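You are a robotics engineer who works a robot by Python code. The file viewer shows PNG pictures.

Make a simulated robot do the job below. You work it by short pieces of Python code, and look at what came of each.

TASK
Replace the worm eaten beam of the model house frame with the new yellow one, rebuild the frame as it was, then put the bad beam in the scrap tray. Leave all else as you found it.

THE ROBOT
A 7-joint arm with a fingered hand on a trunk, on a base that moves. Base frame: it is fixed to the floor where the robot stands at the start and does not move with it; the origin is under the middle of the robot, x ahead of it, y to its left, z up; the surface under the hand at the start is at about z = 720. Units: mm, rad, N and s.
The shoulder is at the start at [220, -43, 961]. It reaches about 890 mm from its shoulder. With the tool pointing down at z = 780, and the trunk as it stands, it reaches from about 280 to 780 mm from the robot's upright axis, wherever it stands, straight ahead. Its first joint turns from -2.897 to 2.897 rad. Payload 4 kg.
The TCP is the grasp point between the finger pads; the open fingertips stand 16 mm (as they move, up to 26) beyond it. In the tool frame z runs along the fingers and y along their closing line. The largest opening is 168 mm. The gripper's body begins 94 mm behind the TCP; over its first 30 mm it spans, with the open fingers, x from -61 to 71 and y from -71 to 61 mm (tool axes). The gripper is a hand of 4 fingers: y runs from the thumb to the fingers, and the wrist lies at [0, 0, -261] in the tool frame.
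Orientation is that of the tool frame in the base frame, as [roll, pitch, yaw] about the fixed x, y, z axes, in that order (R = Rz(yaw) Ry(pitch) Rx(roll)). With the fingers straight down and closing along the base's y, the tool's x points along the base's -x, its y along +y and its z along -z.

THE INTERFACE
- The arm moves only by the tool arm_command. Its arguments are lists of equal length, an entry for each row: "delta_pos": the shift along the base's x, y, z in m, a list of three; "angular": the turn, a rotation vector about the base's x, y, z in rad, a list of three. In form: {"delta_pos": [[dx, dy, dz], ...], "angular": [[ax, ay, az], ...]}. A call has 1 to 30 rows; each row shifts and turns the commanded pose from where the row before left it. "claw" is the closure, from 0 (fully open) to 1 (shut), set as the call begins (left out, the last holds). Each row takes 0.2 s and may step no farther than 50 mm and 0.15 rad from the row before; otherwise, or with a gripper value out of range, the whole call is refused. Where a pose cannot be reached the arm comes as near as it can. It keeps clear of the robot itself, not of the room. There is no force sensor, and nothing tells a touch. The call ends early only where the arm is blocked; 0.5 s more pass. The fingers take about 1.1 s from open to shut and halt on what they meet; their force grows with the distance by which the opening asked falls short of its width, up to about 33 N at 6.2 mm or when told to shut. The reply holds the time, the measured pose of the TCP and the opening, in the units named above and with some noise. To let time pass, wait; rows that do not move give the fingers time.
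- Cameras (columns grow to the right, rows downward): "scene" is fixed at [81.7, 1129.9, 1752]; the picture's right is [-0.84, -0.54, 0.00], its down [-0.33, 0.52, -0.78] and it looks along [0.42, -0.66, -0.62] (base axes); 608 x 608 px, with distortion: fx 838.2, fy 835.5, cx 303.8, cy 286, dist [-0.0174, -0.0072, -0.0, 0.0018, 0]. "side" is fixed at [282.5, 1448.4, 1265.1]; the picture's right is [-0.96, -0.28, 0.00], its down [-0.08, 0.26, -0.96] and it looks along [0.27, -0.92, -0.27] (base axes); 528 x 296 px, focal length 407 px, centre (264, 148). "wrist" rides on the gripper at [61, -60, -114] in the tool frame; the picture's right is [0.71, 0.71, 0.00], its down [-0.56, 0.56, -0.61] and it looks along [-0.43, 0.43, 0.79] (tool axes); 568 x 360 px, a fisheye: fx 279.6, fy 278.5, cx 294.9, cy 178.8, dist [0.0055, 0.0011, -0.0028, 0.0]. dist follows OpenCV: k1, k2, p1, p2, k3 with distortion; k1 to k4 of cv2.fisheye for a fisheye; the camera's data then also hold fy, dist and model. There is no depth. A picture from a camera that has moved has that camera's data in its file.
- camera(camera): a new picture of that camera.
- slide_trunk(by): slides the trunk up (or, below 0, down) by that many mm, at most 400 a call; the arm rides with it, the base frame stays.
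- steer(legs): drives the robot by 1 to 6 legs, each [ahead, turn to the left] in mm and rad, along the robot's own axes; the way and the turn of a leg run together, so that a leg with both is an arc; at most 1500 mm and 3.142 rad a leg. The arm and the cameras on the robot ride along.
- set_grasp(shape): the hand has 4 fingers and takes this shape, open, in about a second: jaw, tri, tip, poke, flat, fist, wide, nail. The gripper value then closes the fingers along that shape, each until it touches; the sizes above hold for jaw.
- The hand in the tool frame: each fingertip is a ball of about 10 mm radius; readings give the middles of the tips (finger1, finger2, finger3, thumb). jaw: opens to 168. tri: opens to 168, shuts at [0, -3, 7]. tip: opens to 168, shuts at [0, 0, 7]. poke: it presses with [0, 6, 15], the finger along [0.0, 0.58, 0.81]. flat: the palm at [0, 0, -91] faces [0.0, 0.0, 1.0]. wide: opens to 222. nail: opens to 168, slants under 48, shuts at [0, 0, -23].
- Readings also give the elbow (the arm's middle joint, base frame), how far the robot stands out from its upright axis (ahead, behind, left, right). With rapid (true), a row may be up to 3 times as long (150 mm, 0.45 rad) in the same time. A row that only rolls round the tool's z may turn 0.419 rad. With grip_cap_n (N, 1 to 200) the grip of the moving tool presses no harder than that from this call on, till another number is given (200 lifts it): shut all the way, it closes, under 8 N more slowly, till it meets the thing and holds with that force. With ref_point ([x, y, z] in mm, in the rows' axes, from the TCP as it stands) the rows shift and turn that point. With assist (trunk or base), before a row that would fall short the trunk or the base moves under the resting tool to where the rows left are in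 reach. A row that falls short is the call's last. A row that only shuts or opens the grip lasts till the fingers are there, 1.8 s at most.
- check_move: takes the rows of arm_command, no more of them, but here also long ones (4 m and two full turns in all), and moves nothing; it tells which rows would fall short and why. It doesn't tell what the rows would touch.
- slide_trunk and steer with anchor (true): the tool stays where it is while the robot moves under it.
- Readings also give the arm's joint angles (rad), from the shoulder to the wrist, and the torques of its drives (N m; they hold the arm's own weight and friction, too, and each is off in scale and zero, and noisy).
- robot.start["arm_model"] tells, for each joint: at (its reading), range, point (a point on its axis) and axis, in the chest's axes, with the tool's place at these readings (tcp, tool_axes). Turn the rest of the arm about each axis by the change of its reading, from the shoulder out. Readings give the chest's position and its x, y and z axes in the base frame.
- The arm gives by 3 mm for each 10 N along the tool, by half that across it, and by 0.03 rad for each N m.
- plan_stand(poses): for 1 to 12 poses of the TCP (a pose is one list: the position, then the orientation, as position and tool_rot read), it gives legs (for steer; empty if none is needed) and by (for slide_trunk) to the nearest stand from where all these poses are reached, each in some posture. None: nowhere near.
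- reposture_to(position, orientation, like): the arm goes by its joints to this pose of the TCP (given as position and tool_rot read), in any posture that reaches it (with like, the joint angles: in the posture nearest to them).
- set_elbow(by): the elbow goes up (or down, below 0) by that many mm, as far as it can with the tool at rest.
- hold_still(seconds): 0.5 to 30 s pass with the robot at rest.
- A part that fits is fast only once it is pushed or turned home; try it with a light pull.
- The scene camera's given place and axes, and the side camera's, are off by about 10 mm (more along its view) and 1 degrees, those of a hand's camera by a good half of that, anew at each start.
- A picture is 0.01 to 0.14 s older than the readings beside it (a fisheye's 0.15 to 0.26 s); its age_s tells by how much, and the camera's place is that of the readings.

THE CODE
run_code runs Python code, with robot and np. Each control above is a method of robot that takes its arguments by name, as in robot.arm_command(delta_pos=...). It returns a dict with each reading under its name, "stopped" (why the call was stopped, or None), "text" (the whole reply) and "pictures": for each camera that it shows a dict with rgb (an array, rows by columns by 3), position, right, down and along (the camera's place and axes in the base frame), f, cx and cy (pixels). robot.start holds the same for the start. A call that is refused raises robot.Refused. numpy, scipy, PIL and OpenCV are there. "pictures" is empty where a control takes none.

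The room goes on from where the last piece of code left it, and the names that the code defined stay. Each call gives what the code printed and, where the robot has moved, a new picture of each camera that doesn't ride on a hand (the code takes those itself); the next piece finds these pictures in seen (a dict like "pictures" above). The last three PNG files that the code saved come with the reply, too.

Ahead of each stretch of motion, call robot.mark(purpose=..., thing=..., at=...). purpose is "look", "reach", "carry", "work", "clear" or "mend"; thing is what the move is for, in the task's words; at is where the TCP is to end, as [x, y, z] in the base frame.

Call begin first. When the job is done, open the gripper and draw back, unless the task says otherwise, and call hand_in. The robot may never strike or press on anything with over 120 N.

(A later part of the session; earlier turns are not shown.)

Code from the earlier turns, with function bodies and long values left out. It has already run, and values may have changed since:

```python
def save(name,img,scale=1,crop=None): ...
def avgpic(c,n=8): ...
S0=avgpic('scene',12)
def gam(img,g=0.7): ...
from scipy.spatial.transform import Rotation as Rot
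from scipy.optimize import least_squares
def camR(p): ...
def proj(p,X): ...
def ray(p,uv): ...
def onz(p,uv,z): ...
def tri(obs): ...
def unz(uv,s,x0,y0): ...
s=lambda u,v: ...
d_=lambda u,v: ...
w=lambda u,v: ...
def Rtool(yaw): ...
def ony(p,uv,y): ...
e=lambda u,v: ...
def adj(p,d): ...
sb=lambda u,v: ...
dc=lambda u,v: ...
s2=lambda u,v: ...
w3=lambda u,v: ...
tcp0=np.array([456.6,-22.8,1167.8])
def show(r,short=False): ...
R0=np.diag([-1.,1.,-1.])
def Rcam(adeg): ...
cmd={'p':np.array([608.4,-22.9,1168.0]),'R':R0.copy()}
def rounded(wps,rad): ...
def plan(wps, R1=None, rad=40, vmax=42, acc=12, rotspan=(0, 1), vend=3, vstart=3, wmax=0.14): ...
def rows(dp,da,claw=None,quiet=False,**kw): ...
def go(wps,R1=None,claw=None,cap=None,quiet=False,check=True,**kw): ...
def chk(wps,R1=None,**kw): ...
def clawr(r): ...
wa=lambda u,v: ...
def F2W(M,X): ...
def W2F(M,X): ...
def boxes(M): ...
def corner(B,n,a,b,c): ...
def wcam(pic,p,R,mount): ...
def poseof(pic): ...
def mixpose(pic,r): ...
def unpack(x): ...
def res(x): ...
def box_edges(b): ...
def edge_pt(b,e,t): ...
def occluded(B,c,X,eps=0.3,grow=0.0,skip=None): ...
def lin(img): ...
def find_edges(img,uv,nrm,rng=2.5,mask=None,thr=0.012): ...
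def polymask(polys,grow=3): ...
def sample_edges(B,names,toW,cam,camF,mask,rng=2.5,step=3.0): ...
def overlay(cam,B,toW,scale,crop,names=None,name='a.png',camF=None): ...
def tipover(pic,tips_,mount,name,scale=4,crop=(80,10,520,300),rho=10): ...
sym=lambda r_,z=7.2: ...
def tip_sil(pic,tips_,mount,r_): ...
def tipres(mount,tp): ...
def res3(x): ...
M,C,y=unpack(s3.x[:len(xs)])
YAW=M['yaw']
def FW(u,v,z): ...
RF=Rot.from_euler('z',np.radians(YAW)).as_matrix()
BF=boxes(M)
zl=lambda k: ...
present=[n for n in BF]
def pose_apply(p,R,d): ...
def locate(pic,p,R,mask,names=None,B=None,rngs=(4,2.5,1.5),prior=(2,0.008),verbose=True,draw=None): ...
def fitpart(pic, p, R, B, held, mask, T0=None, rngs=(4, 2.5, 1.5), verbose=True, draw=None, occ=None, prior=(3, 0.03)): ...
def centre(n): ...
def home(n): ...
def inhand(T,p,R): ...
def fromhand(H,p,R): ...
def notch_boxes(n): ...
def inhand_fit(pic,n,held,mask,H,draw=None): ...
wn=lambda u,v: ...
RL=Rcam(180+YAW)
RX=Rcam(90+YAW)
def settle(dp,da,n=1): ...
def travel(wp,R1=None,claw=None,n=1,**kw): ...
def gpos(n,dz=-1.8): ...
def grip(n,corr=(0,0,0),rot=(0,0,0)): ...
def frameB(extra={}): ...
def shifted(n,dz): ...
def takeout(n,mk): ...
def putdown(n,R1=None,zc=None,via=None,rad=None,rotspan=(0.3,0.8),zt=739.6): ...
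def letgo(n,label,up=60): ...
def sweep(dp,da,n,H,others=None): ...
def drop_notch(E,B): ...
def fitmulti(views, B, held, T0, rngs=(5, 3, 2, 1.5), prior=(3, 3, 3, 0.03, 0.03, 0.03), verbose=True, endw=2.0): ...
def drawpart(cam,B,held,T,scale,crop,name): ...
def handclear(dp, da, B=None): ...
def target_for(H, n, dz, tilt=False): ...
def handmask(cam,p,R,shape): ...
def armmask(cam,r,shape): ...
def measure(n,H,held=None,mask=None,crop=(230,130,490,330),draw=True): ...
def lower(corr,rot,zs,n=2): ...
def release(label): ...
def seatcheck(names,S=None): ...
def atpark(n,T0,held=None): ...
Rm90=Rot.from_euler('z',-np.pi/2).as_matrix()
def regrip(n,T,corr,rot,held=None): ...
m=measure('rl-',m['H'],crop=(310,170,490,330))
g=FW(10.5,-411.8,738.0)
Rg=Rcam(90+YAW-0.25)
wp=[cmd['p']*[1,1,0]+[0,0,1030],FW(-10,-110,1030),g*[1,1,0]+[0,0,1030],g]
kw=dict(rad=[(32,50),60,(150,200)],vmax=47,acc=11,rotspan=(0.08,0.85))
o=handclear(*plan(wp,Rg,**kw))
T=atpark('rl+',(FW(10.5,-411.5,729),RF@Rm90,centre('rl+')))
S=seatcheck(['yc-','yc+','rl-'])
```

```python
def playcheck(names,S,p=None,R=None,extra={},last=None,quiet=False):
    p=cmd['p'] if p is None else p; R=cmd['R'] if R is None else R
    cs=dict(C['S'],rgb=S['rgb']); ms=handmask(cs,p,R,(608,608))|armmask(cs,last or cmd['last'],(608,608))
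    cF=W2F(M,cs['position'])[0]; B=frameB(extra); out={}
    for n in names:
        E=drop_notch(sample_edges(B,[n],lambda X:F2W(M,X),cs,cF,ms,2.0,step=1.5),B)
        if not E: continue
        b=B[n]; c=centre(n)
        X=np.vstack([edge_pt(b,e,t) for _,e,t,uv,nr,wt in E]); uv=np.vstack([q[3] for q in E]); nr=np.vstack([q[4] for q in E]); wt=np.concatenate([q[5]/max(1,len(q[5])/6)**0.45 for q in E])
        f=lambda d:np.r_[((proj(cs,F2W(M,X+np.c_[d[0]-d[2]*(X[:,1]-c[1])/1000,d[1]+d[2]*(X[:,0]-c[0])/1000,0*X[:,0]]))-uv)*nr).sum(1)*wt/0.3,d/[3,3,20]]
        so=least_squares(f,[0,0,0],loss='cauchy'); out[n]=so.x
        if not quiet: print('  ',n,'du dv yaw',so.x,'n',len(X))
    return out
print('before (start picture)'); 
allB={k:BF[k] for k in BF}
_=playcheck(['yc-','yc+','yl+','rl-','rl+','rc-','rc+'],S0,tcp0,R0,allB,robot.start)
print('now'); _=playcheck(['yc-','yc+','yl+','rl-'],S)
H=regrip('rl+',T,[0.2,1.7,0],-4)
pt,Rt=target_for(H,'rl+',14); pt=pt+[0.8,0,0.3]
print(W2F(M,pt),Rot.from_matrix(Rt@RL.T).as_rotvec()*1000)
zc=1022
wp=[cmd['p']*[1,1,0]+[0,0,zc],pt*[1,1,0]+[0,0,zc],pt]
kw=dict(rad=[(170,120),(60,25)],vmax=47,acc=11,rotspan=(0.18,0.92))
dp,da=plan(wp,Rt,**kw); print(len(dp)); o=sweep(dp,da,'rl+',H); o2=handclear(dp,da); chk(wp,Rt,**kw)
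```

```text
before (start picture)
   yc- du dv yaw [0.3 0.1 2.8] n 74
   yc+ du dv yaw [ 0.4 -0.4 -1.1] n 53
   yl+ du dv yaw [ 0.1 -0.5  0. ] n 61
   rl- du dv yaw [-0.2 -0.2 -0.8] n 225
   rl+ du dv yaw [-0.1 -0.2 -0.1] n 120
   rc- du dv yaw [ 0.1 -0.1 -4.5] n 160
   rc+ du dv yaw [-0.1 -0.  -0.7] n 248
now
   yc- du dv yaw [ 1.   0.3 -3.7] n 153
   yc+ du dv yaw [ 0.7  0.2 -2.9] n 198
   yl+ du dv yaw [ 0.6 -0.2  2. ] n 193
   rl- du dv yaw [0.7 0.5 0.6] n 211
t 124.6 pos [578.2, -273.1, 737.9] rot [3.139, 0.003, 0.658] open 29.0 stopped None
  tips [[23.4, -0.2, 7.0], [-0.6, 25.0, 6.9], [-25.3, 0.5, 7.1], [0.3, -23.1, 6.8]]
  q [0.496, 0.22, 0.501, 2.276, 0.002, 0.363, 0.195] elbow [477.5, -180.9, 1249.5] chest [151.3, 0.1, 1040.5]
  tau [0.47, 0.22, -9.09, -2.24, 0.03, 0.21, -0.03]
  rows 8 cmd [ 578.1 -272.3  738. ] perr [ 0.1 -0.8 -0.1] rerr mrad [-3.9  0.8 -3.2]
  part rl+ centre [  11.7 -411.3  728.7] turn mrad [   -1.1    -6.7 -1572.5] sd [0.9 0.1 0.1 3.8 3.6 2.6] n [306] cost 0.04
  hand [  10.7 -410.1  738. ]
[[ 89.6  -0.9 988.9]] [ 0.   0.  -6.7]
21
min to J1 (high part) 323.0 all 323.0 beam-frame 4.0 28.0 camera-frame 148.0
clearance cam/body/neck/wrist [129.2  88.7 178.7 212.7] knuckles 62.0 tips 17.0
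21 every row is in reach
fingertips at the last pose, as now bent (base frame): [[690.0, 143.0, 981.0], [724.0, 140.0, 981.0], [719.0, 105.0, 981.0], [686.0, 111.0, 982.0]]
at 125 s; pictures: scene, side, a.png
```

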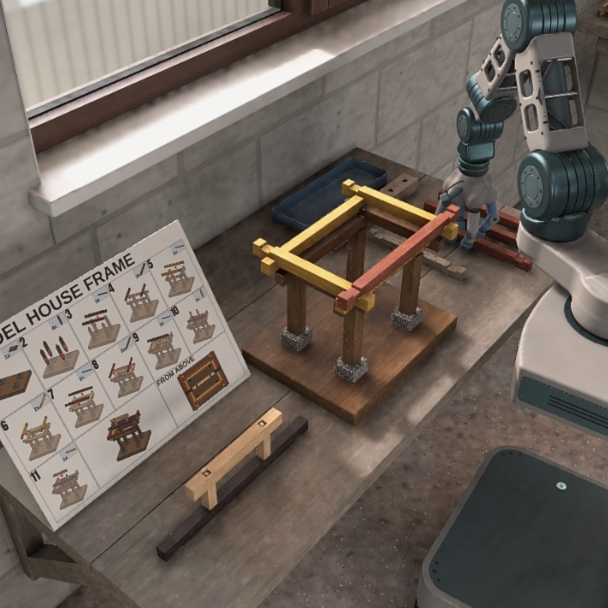

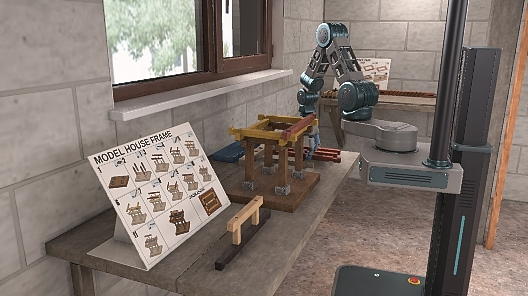

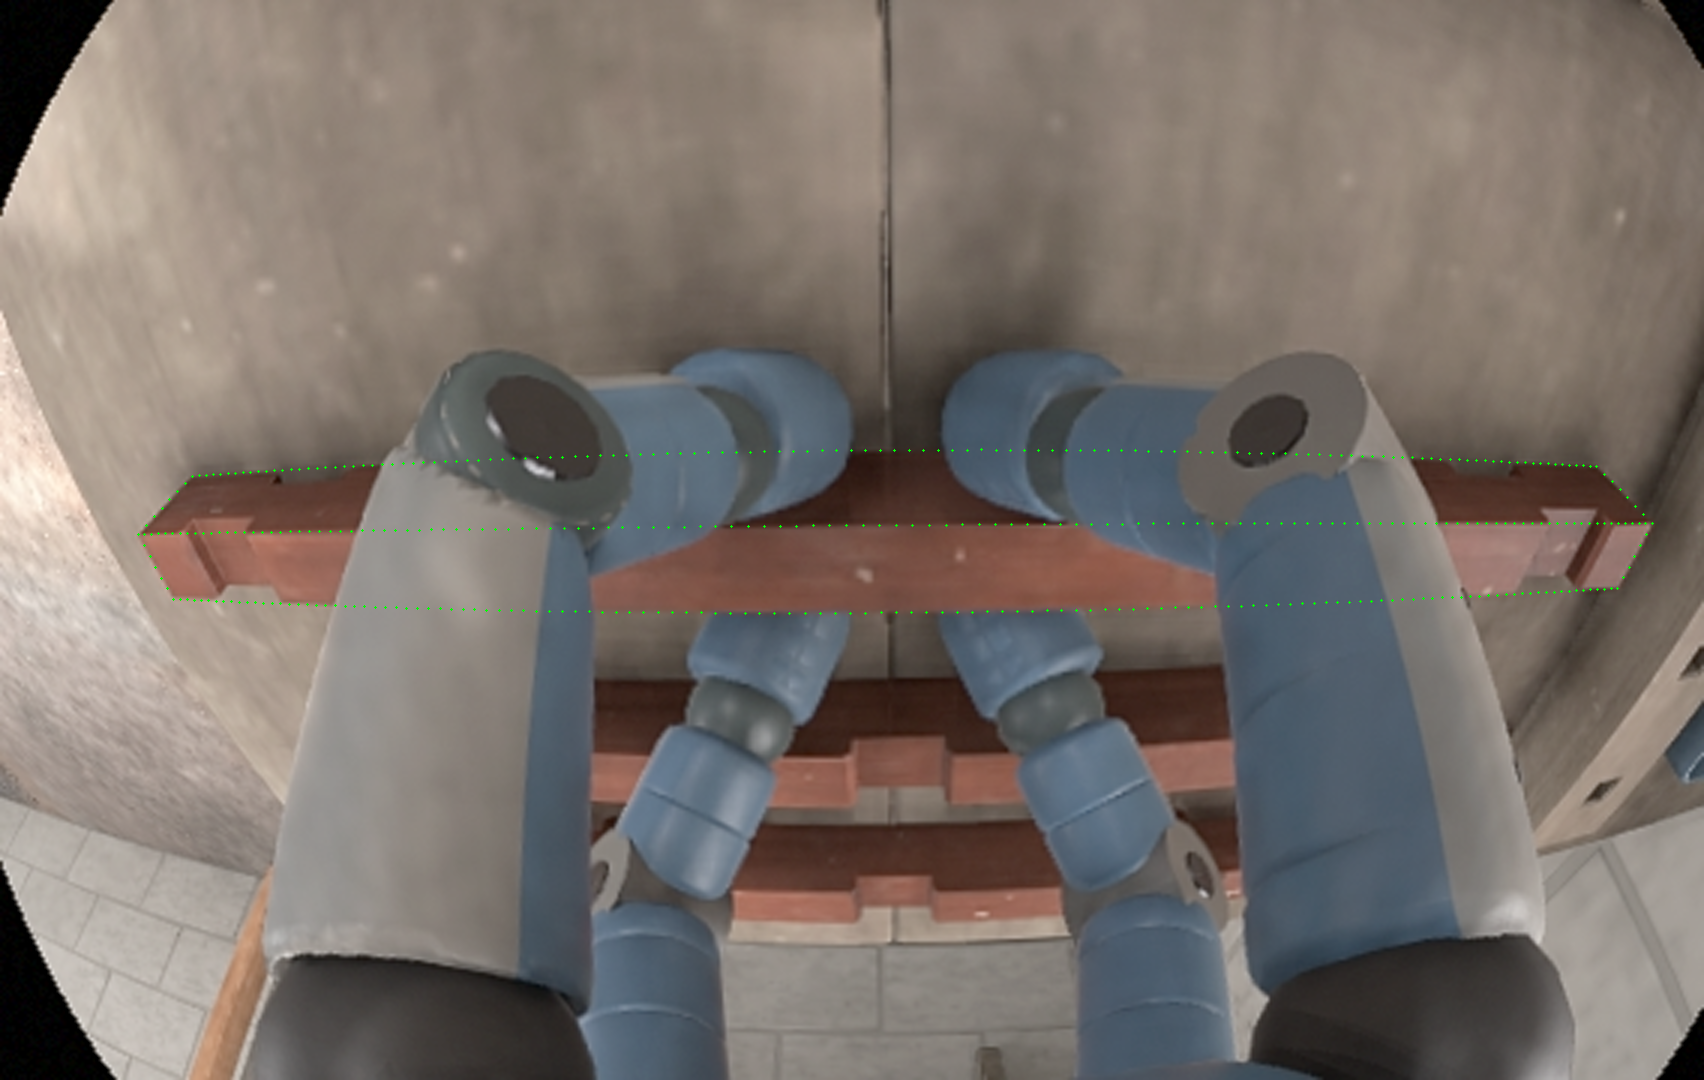

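```python
robot.mark(purpose='carry',thing='long red beam for the wall side',at=(pt-[0,0,15]).tolist())
r=travel(wp,Rt,n=2,**kw)
m=measure('rl+',H,crop=(225,140,405,290))
```

```text
t 129.7 pos [703.1, 126.6, 987.6] rot [-3.141, 0.0, 2.232] open 27.3 stopped None
  tips [[21.8, 0.9, 6.0], [-0.8, 22.3, 5.3], [-21.9, -0.5, 6.2], [-0.1, -20.7, 5.5]]
  q [-0.072, -0.265, 0.096, 1.773, 0.0, 1.272, -0.325] elbow [436.1, 31.9, 1298.3] chest [151.4, 0.1, 1040.5]
  tau [-0.38, -0.15, -9.28, -6.67, 0.0, 0.03, 0.03]
  rows 23 cmd [703.8 125.  988.9] perr [-0.7  1.6 -1.3] rerr mrad [-0.4  0.5 -1.7]
hand in frame [ 88.5  -0.1 988.4] off cmd: mm [-1.2  0.8 -0.5] mrad [-0.4 -5.  -0.6] sd [0.1 0.2 0.1 1.5 1.7 0.8] n 720 cost 0.11
  part rl+ centre [ 89.9   1.6 980.1] turn mrad [-0.8  2.6  1.2] sd [0.1 0.9 0.1 3.7 4.3 2.9] n [308] cost 0.04
  part rl+ centre [ 89.9   1.9 980.1] turn mrad [-1.8  2.6  0.3] sd [0.1 0.2 0.1 0.7 4.1 0.5] n [309, 103, 11] cost 0.04
  seat [ 90.    0.  965.3]
at 130 s; pictures: scene, side, a.png, b.png
```

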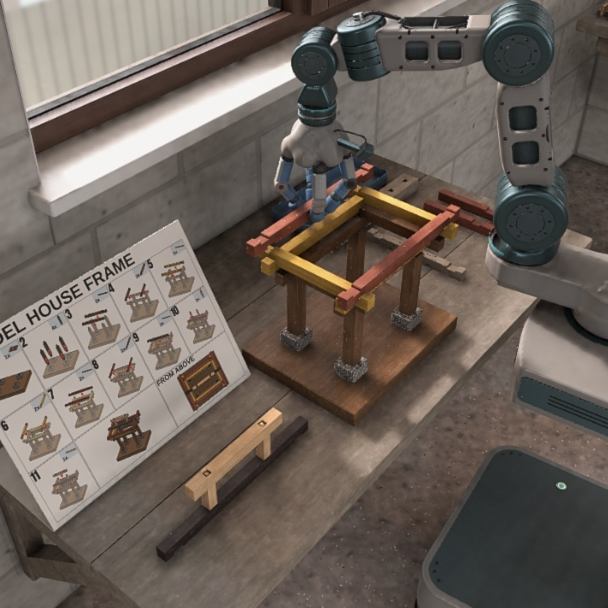

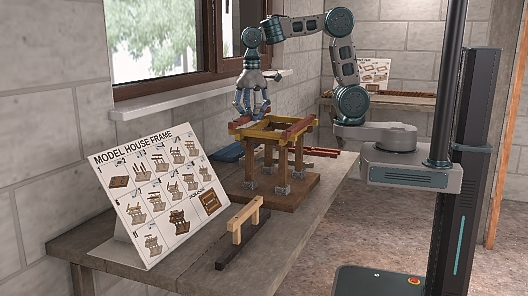

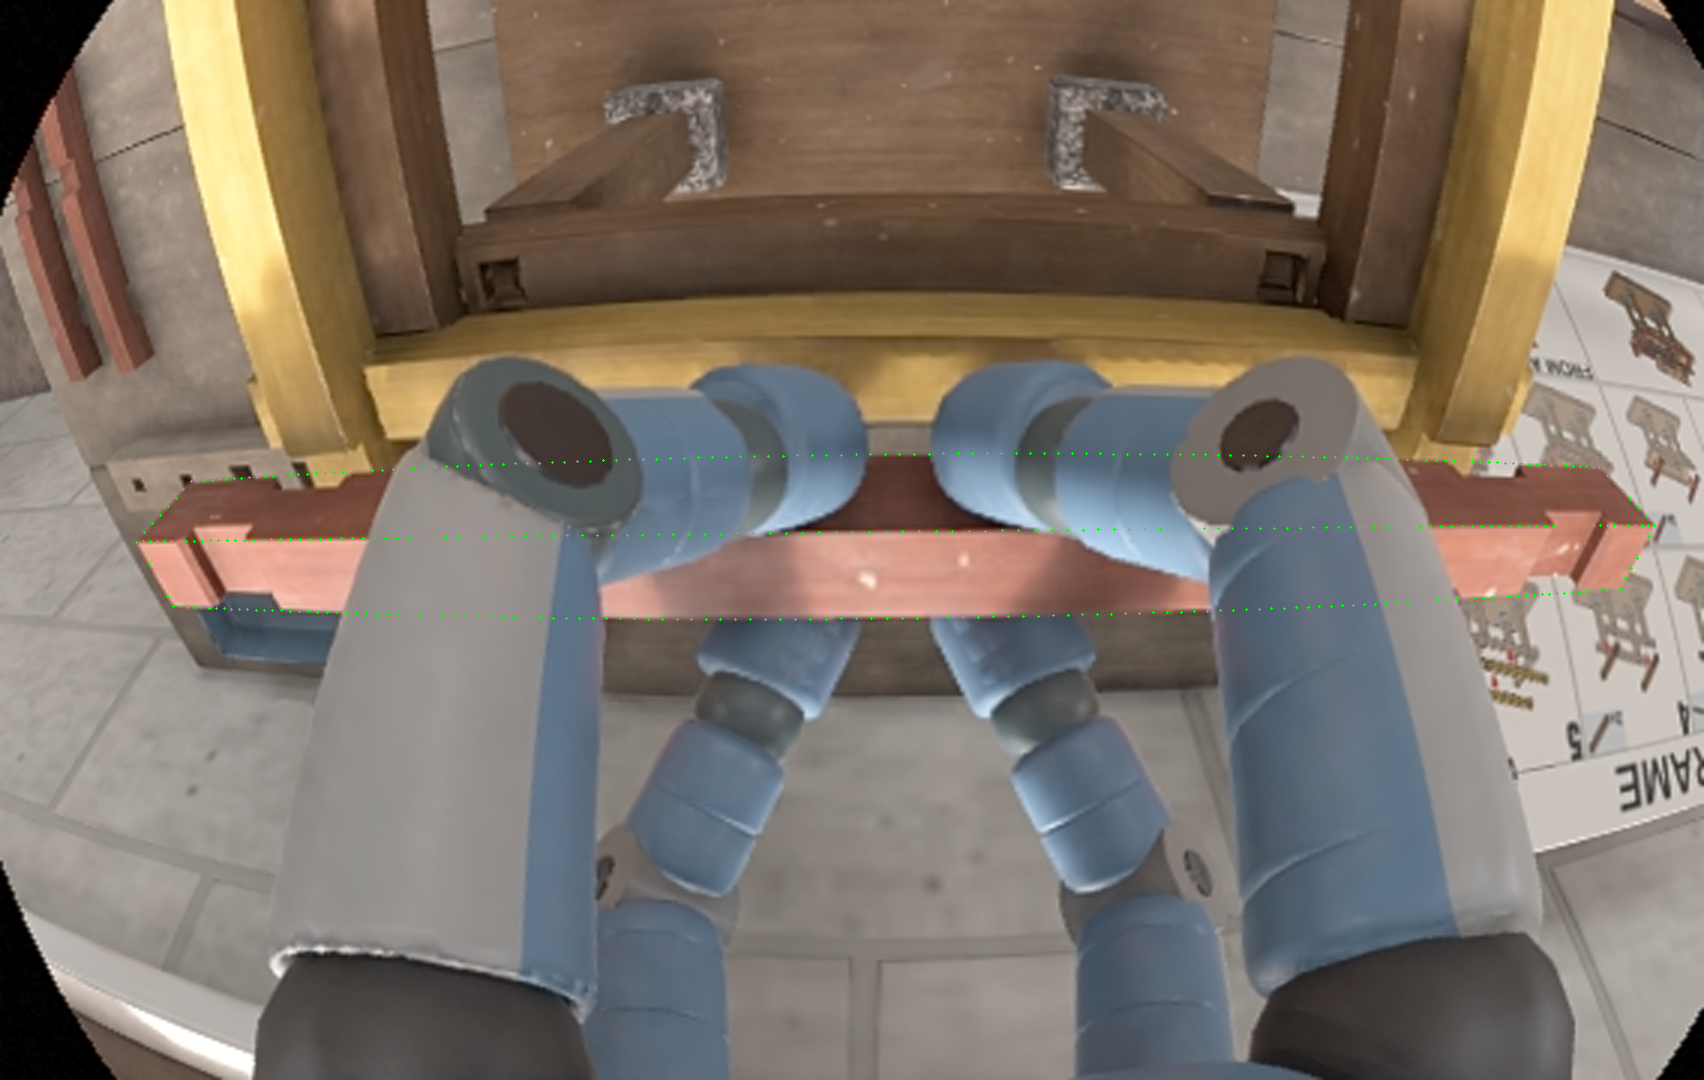

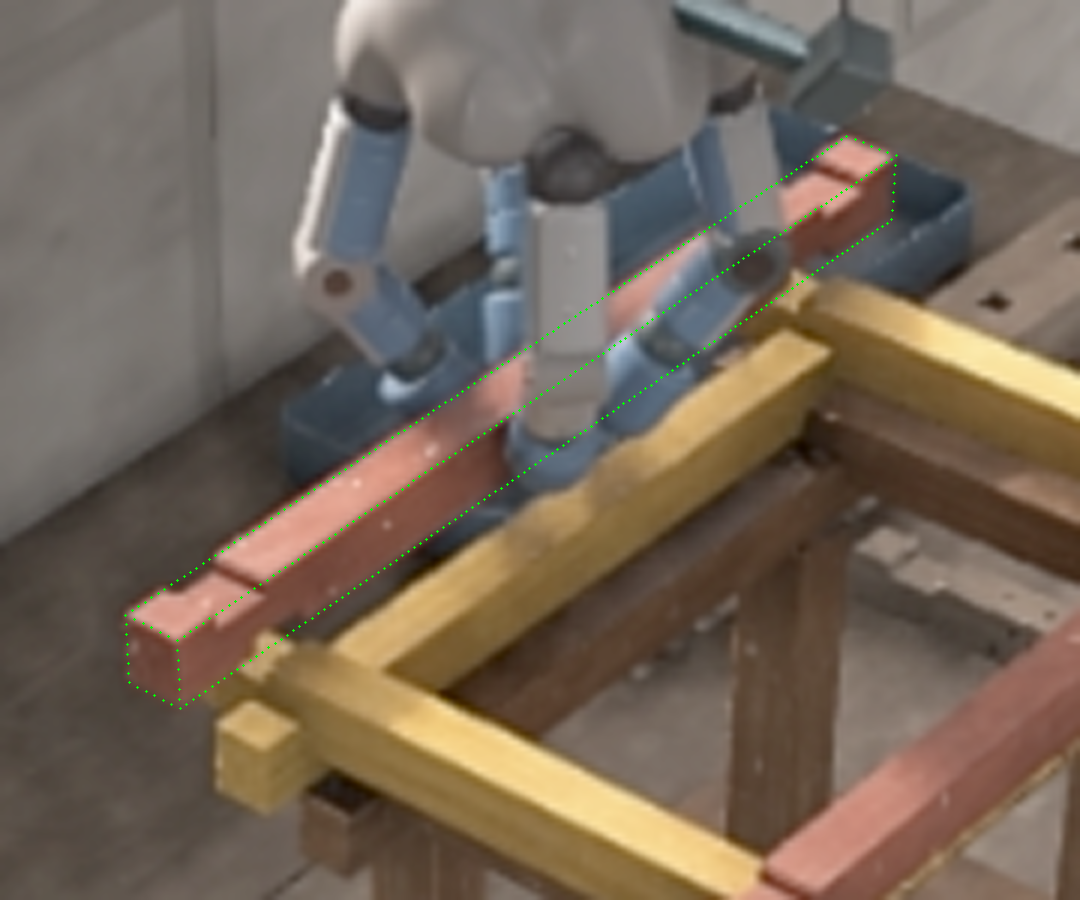

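```python
def errs(m,n,aim=(0,0)):
    t,Q,c=m['Tj']; e_=W2F(M,t)[0]-centre(n)-np.r_[aim,0]; return e_,Rot.from_matrix(RF.T@Q).as_rotvec()*1000
def seat(n,m,aim=(0,0),crop=None,held=None):
    ax=0 if n[:2] in('rc','yc') else 1
    e_,w_=errs(m,n,aim); rot=[0,0,-w_[2]]; rot[1-ax]=-0.7*w_[1-ax]
    dz=e_[2]-7
    lower(-e_[:2],rot,list(-dz*np.array([0.3,0.4,0.3])))
    m=measure(n,m['H'],crop=crop,held=held); e_,w_=errs(m,n,aim)
    if np.abs(e_[:2]).max()>1.2 or abs(w_[2])>7: print('NOT going home',e_,w_); return m
    lower(-0.7*e_[:2],[0,0,-0.7*w_[2]],list(-(e_[2]+1.2)*np.array([0.24,0.28,0.28,0.2])),n=1)
    return measure(n,m['H'],crop=crop,held=held)
m=seat('rl+',m,aim=(0.3,0.1),crop=(225,140,405,290))
```

```text
t 131.2 pos [703.6, 123.6, 978.7] rot [-3.141, 0.0, 2.232] open 27.2 stopped None
  tips [[21.8, 0.9, 6.0], [-0.8, 22.3, 5.3], [-21.9, -0.5, 6.2], [-0.1, -20.7, 5.5]]
  q [-0.066, -0.265, 0.103, 1.794, 0.0, 1.244, -0.33] elbow [437.5, 31.5, 1297.7] chest [151.4, 0.1, 1040.5]
  tau [-0.31, 0.03, -9.5, -6.67, 0.01, 0.03, 0.02]
  rows 5 cmd [704.  123.2 981.1] perr [-0.4  0.4 -2.4] rerr mrad [-1.6  0.6 -1.4]
hand in frame [ 89.7  -1.9 979.6] off cmd: mm [-0.3  0.7 -1.5] mrad [-4.1 -3.6 -1.8] sd [0.1 0.2 0.1 2.  1.8 0.9] n 717 cost 0.11
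  part rl+ centre [ 91.2   0.3 971.4] turn mrad [-1.8 -1.5 -0.7] sd [0.1 0.9 0.1 3.8 4.3 2.8] n [309] cost 0.04
  part rl+ centre [ 91.2  -0.6 971.4] turn mrad [ 2.2 -2.2  2. ] sd [0.1 0.2 0.1 0.9 4.2 0.7] n [308, 105, 10] cost 0.06
  seat [ 90.    0.  965.3]
t 132.7 pos [704.0, 123.9, 972.9] rot [3.141, 0.0, 2.231] open 27.5 stopped None
  tips [[21.8, 0.9, 6.0], [-0.8, 22.3, 5.3], [-21.9, -0.5, 6.2], [-0.1, -20.7, 5.5]]
  q [-0.066, -0.267, 0.106, 1.812, 0.0, 1.223, -0.33] elbow [437.5, 31.5, 1297.7] chest [151.4, 0.1, 1040.5]
  tau [-0.3, -0.2, -9.02, -6.48, 0.07, 0.03, -0.01]
  rows 5 cmd [703.4 123.8 973.8] perr [ 0.6  0.1 -0.9] rerr mrad [-0.9 -0.3 -1. ]
hand in frame [ 89.2  -2.2 973.5] off cmd: mm [-0.2 -0.  -0.3] mrad [-1.  -3.8  0.7] sd [0.1 0.2 0.1 1.7 1.7 0.9] n 701 cost 0.11
  part rl+ centre [ 90.5   0.  965.3] turn mrad [-2.8 -0.5 -1. ] sd [0.1 1.1 0.1 4.5 4.7 3.5] n [309] cost 0.06
  part rl+ centre [ 90.5  -0.4 965.4] turn mrad [-0.9 -2.4  0.2] sd [0.1 0.2 0.1 0.7 4.5 0.6] n [309, 100, 12] cost 0.08
  seat [ 90.    0.  965.3]
at 133 s; pictures: scene, side, a.png, b.png
```

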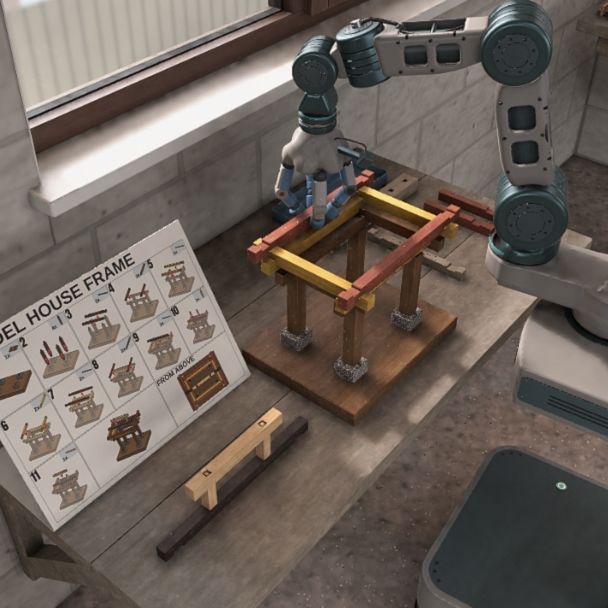

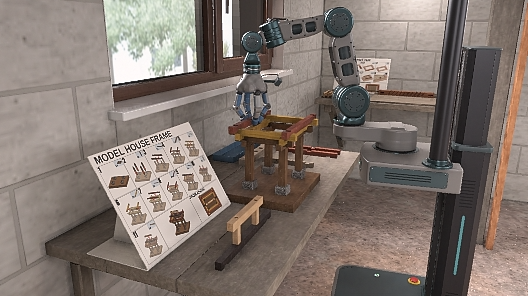

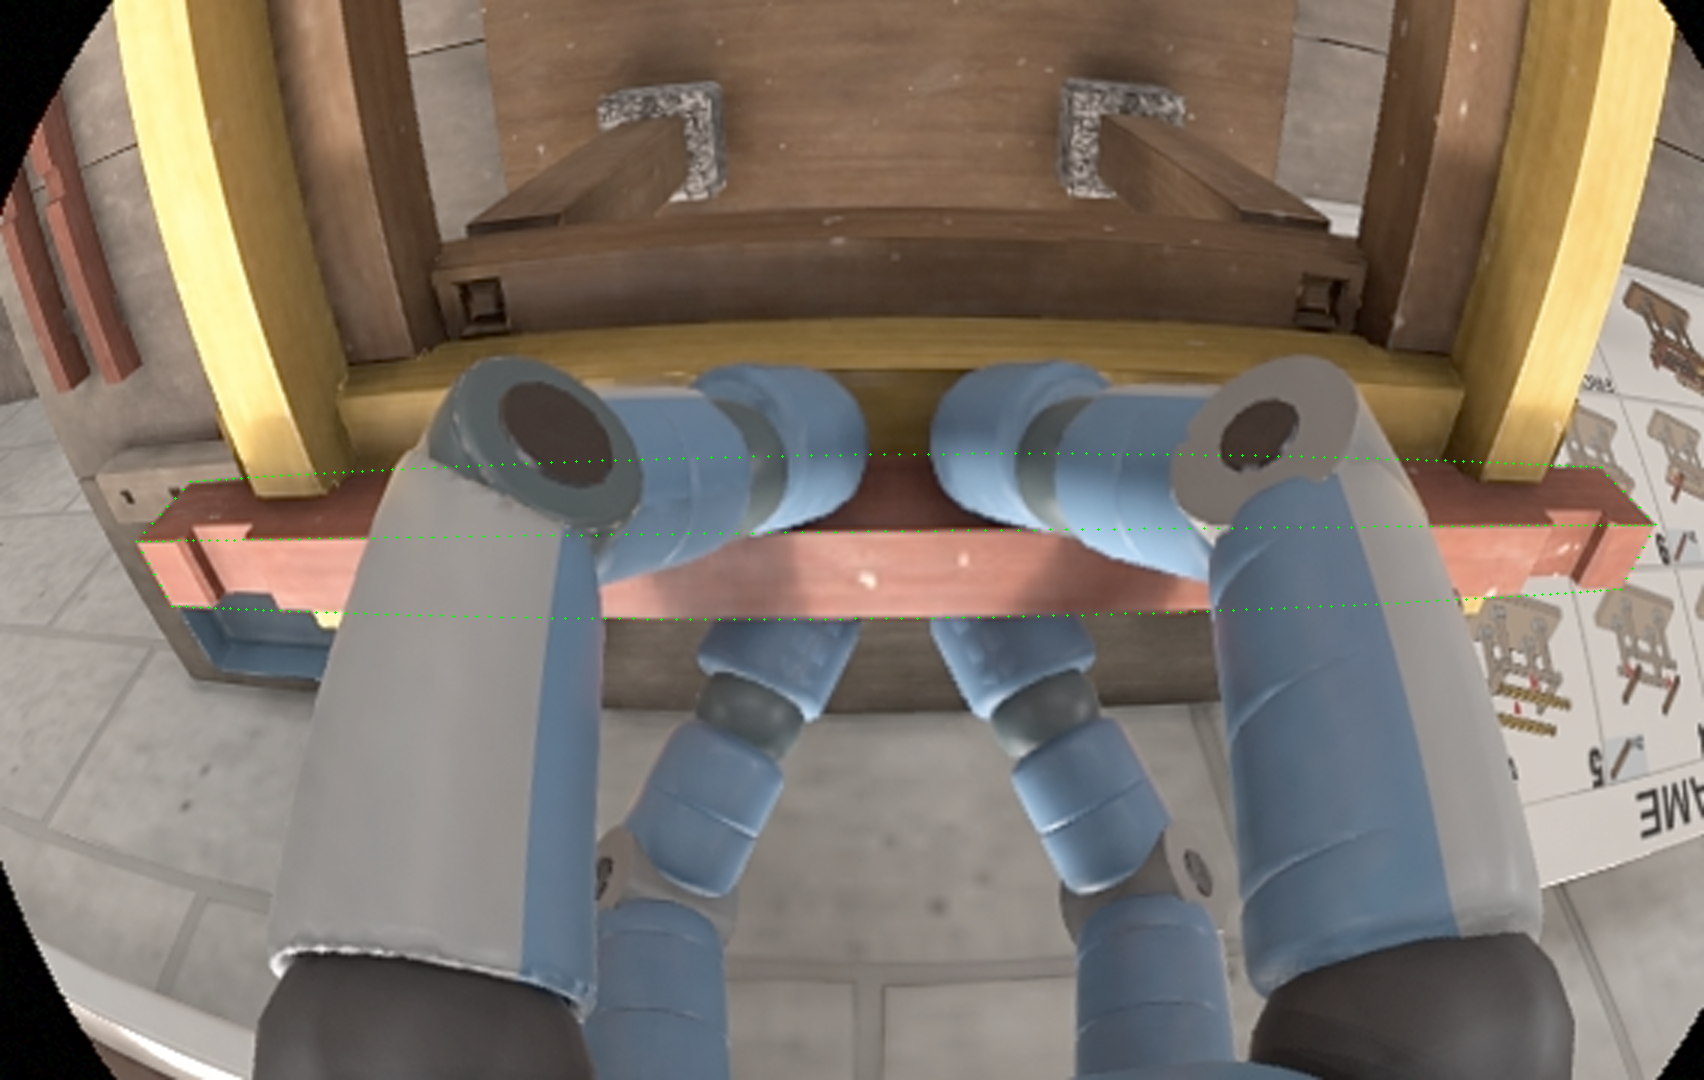

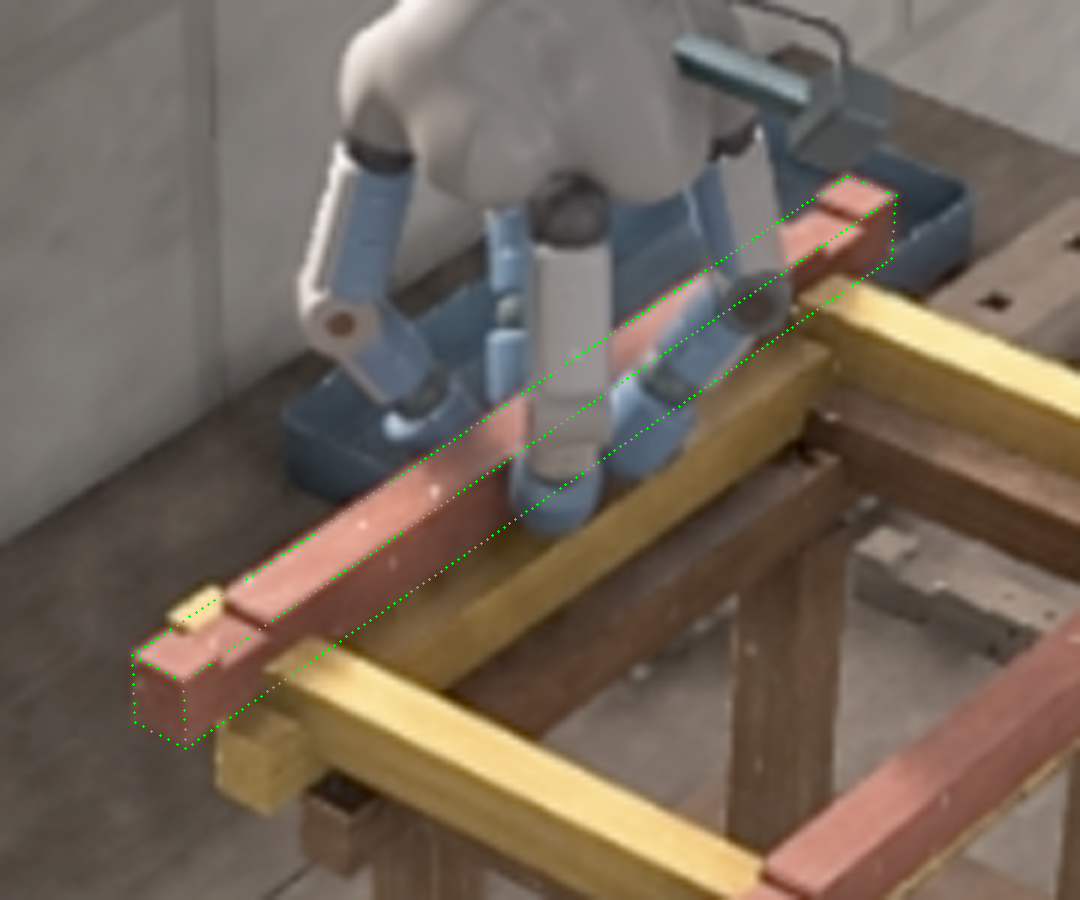

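```python
present.append('rl+')
release('long red beam on the wall side')
g=FW(11.0,-469.8,738.0); Rg=Rcam(90+YAW+0.55)
robot.mark(purpose='reach',thing='red cross beam for the new beam\'s end',at=g.tolist())
wp=[cmd['p']*[1,1,0]+[0,0,1030],g*[1,1,0]+[0,0,1030],g]; kw=dict(rad=[(32,60),(170,210)],vmax=47,acc=11,rotspan=(0.08,0.85))
o=handclear(*plan(wp,Rg,**kw)); assert o.min()>3
r=travel(wp,Rg,n=2,**kw)
T=atpark('rc-',(FW(11.0,-469.8,729.2),Rot.from_euler('z',0.01).as_matrix()@RF,centre('rc-')))
S=avgpic('scene',8); _=playcheck(['yc-','yc+','rl-','rl+'],S); save('b.png',gam(S['rgb']),5,(230,130,530,330))
```

```text
t 134.0 pos [704.0, 125.0, 971.7] rot [-3.141, 0.0, 2.234] open 66.4 stopped None
  rows 1 cmd [703.4 123.8 973.8] perr [ 0.6  1.2 -2.1] rerr mrad [-1.6  0.6  2. ]
clearance cam/body/neck/wrist [119.4  53.7 143.7 207.7] knuckles 39.0 tips 7.0
t 138.7 pos [571.6, -332.2, 738.7] rot [3.141, -0.001, 0.678] open 66.3 stopped None
  tips [[41.8, -0.1, 7.5], [-0.7, 41.1, 5.7], [-42.1, 0.2, 5.9], [-0.1, -41.9, 6.0]]
  q [0.567, 0.265, 0.572, 2.129, -0.002, 0.44, 0.059] elbow [465.7, -217.1, 1241.5] chest [151.1, 0.1, 1040.6]
  tau [-0.06, -0.07, -10.76, -3.18, -0.03, -0.25, 0.03]
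  rows 23 cmd [ 571.5 -331.6  738. ] perr [ 0.1 -0.6  0.7] rerr mrad [ 0.2 -1.2 -1.2]
  part rc- centre [   8.1 -471.4  727.5] turn mrad [-2.1  1.5 14.5] sd [0.9 0.3 0.4 3.9 4.4 3.5] n [270] cost 0.06
  hand [  11.  -469.8  738. ] yaw rel RX mrad 9.599310885968887
   yc- du dv yaw [ 0.8  0.1 -1.5] n 163
   yc+ du dv yaw [ 0.6  0.  -5.6] n 182
   rl- du dv yaw [0.7 0.5 0.8] n 236
   rl+ du dv yaw [ 0.9 -0.6  0.2] n 239
at 139 s; pictures: scene, side, a.png, b.png
```

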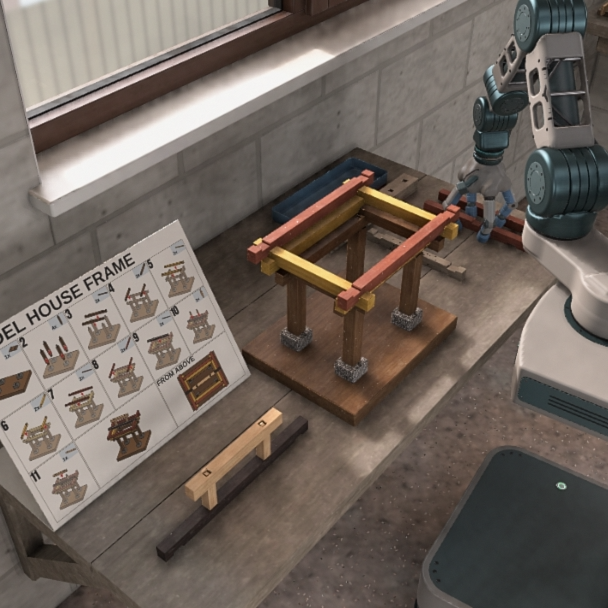

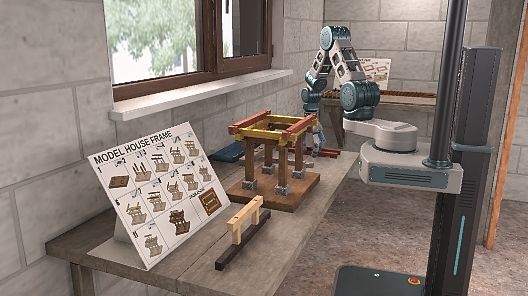

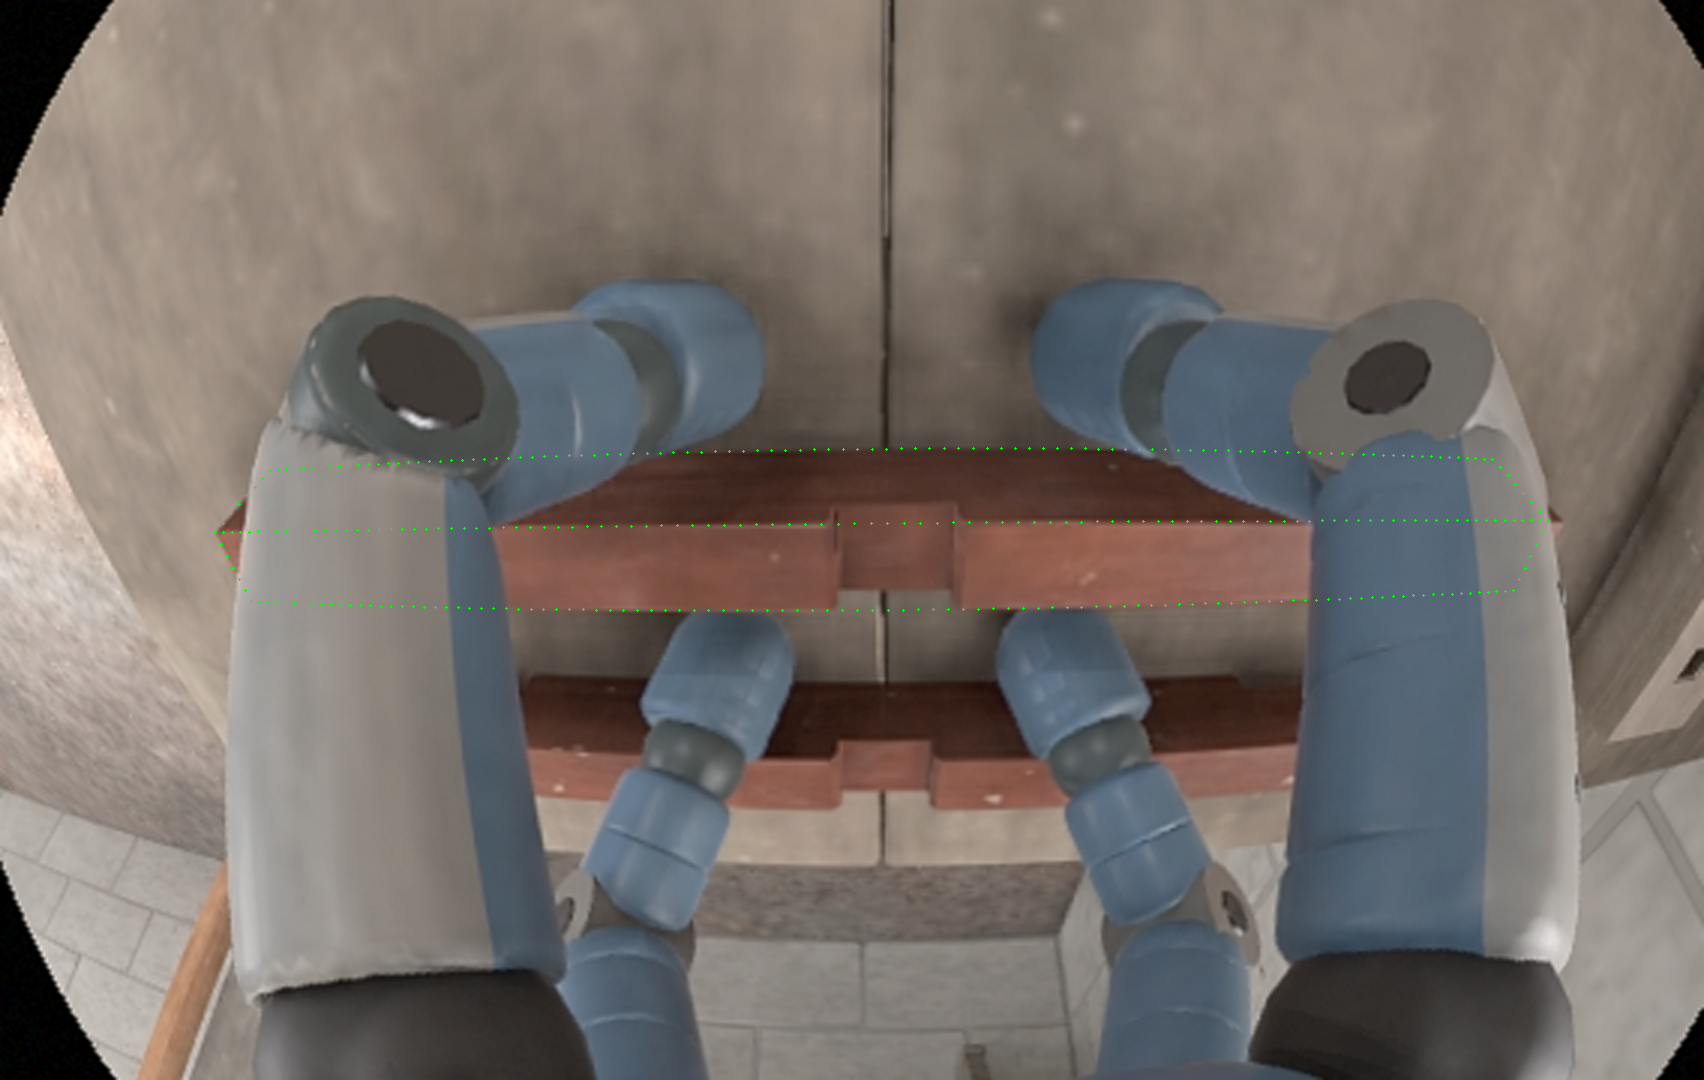

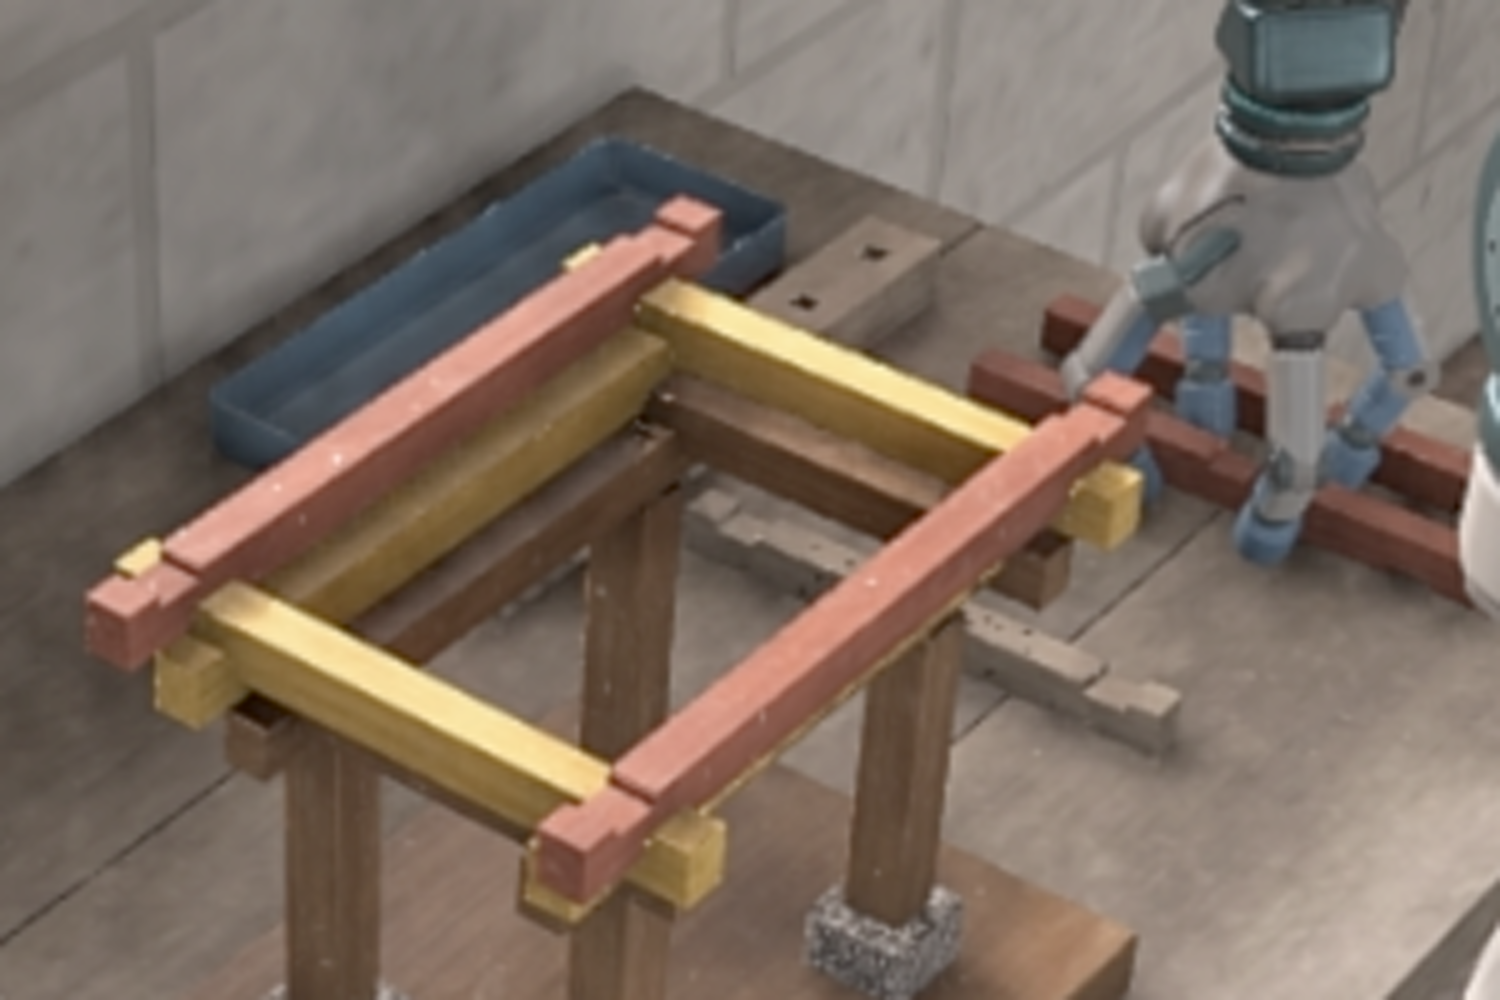

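```python
H=regrip('rc-',(FW(10.7,-470.6,729),T[1],T[2]),[0,-0.6,0],3)
pt,Rt=target_for(H,'rc-',14); pt=pt+RF@[1.2,-0.8,0.3]; Rt=Rot.from_euler('z',-0.003).as_matrix()@Rt
print(W2F(M,pt),Rot.from_matrix(Rt@RX.T).as_rotvec()*1000)
zc=1030
wp=[cmd['p']*[1,1,0]+[0,0,zc],pt*[1,1,0]+[0,0,zc],pt]
kw=dict(rad=[(190,140),(60,24)],vmax=47,acc=11,rotspan=(0.2,0.9))
dp,da=plan(wp,Rt,**kw); print(len(dp)); o=sweep(dp,da,'rc-',H); o2=handclear(dp,da)
assert o[:,4].min()>2 and o[:,3].min()>250
robot.mark(purpose='carry',thing='red cross beam for the new beam\'s end',at=(pt-[0,0,15]).tolist())
r=travel(wp,Rt,n=2,**kw)
m=measure('rc-',H,crop=(320,130,490,260))
```

```text
t 140.8 pos [573.4, -331.6, 737.6] rot [3.14, -0.005, 0.678] open 33.8 stopped None
  tips [[23.1, 0.0, 6.4], [0.0, 25.1, 6.7], [-30.6, -0.2, 5.7], [-0.3, -23.9, 6.1]]
  q [0.569, 0.265, 0.572, 2.128, -0.005, 0.44, 0.059] elbow [465.7, -217.1, 1241.5] chest [151.3, 0.1, 1040.5]
  tau [1.05, 0.3, -10.59, -3.26, 0.49, 0.01, 0.0]
  rows 8 cmd [ 571.5 -332.2  738. ] perr [ 1.9  0.6 -0.4] rerr mrad [ 1.9 -4.9 -4.2]
  part rc- centre [   9.2 -471.8  729. ] turn mrad [-5.1  4.8 29.5] sd [0.7 0.1 0.1 3.9 4.5 3.3] n [268] cost 0.06
  hand [  11.  -470.4  738. ]
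[[   3.  -134.4 1000.6]] [  0.    0.  -19.9]
17
min to J1 (high part) 257.0 all 257.0 beam-frame 4.0 25.0 camera-frame 163.0
clearance cam/body/neck/wrist [142.8  88.4 178.3 240.7] knuckles 53.0 tips 17.0
t 145.1 pos [600.5, 1.5, 998.5] rot [3.139, 0.001, 0.651] open 31.2 stopped None
  tips [[21.1, 0.2, 5.8], [-0.7, 22.1, 5.3], [-24.8, -0.8, 4.3], [0.3, -20.5, 5.4]]
  q [-0.098, 0.157, -0.37, 2.204, 0.005, 1.307, 0.857] elbow [316.5, 22.5, 1298.4] chest [151.4, 0.1, 1040.8]
  tau [0.26, -0.06, -3.75, -6.8, -0.09, 0.04, 0.02]
  rows 19 cmd [ 602.4    2.4 1000.6] perr [-1.9 -0.9 -2.1] rerr mrad [-2.7 -0.8  1.3]
hand in frame [   1.9 -134.   998.2] off cmd: mm [-1.1  0.5 -2.3] mrad [-3.  -2.2 -0.9] sd [0.2 0.2 0.2 2.2 2.2 1.1] n 617 cost 0.2
  part rc- centre [  -1.  -135.9  990.5] turn mrad [-13.7  -0.1  18.6] sd [0.8 0.1 0.1 4.5 4.8 3.6] n [273] cost 0.09
  part rc- centre [  -0.1 -135.9  990.6] turn mrad [-13.9   6.1  14.2] sd [0.2 0.1 0.1 4.4 1.2 1. ] n [273, 141, 18] cost 0.11
  seat [   0.  -135.   977.3]
at 145 s; pictures: scene, side, a.png, b.png
```

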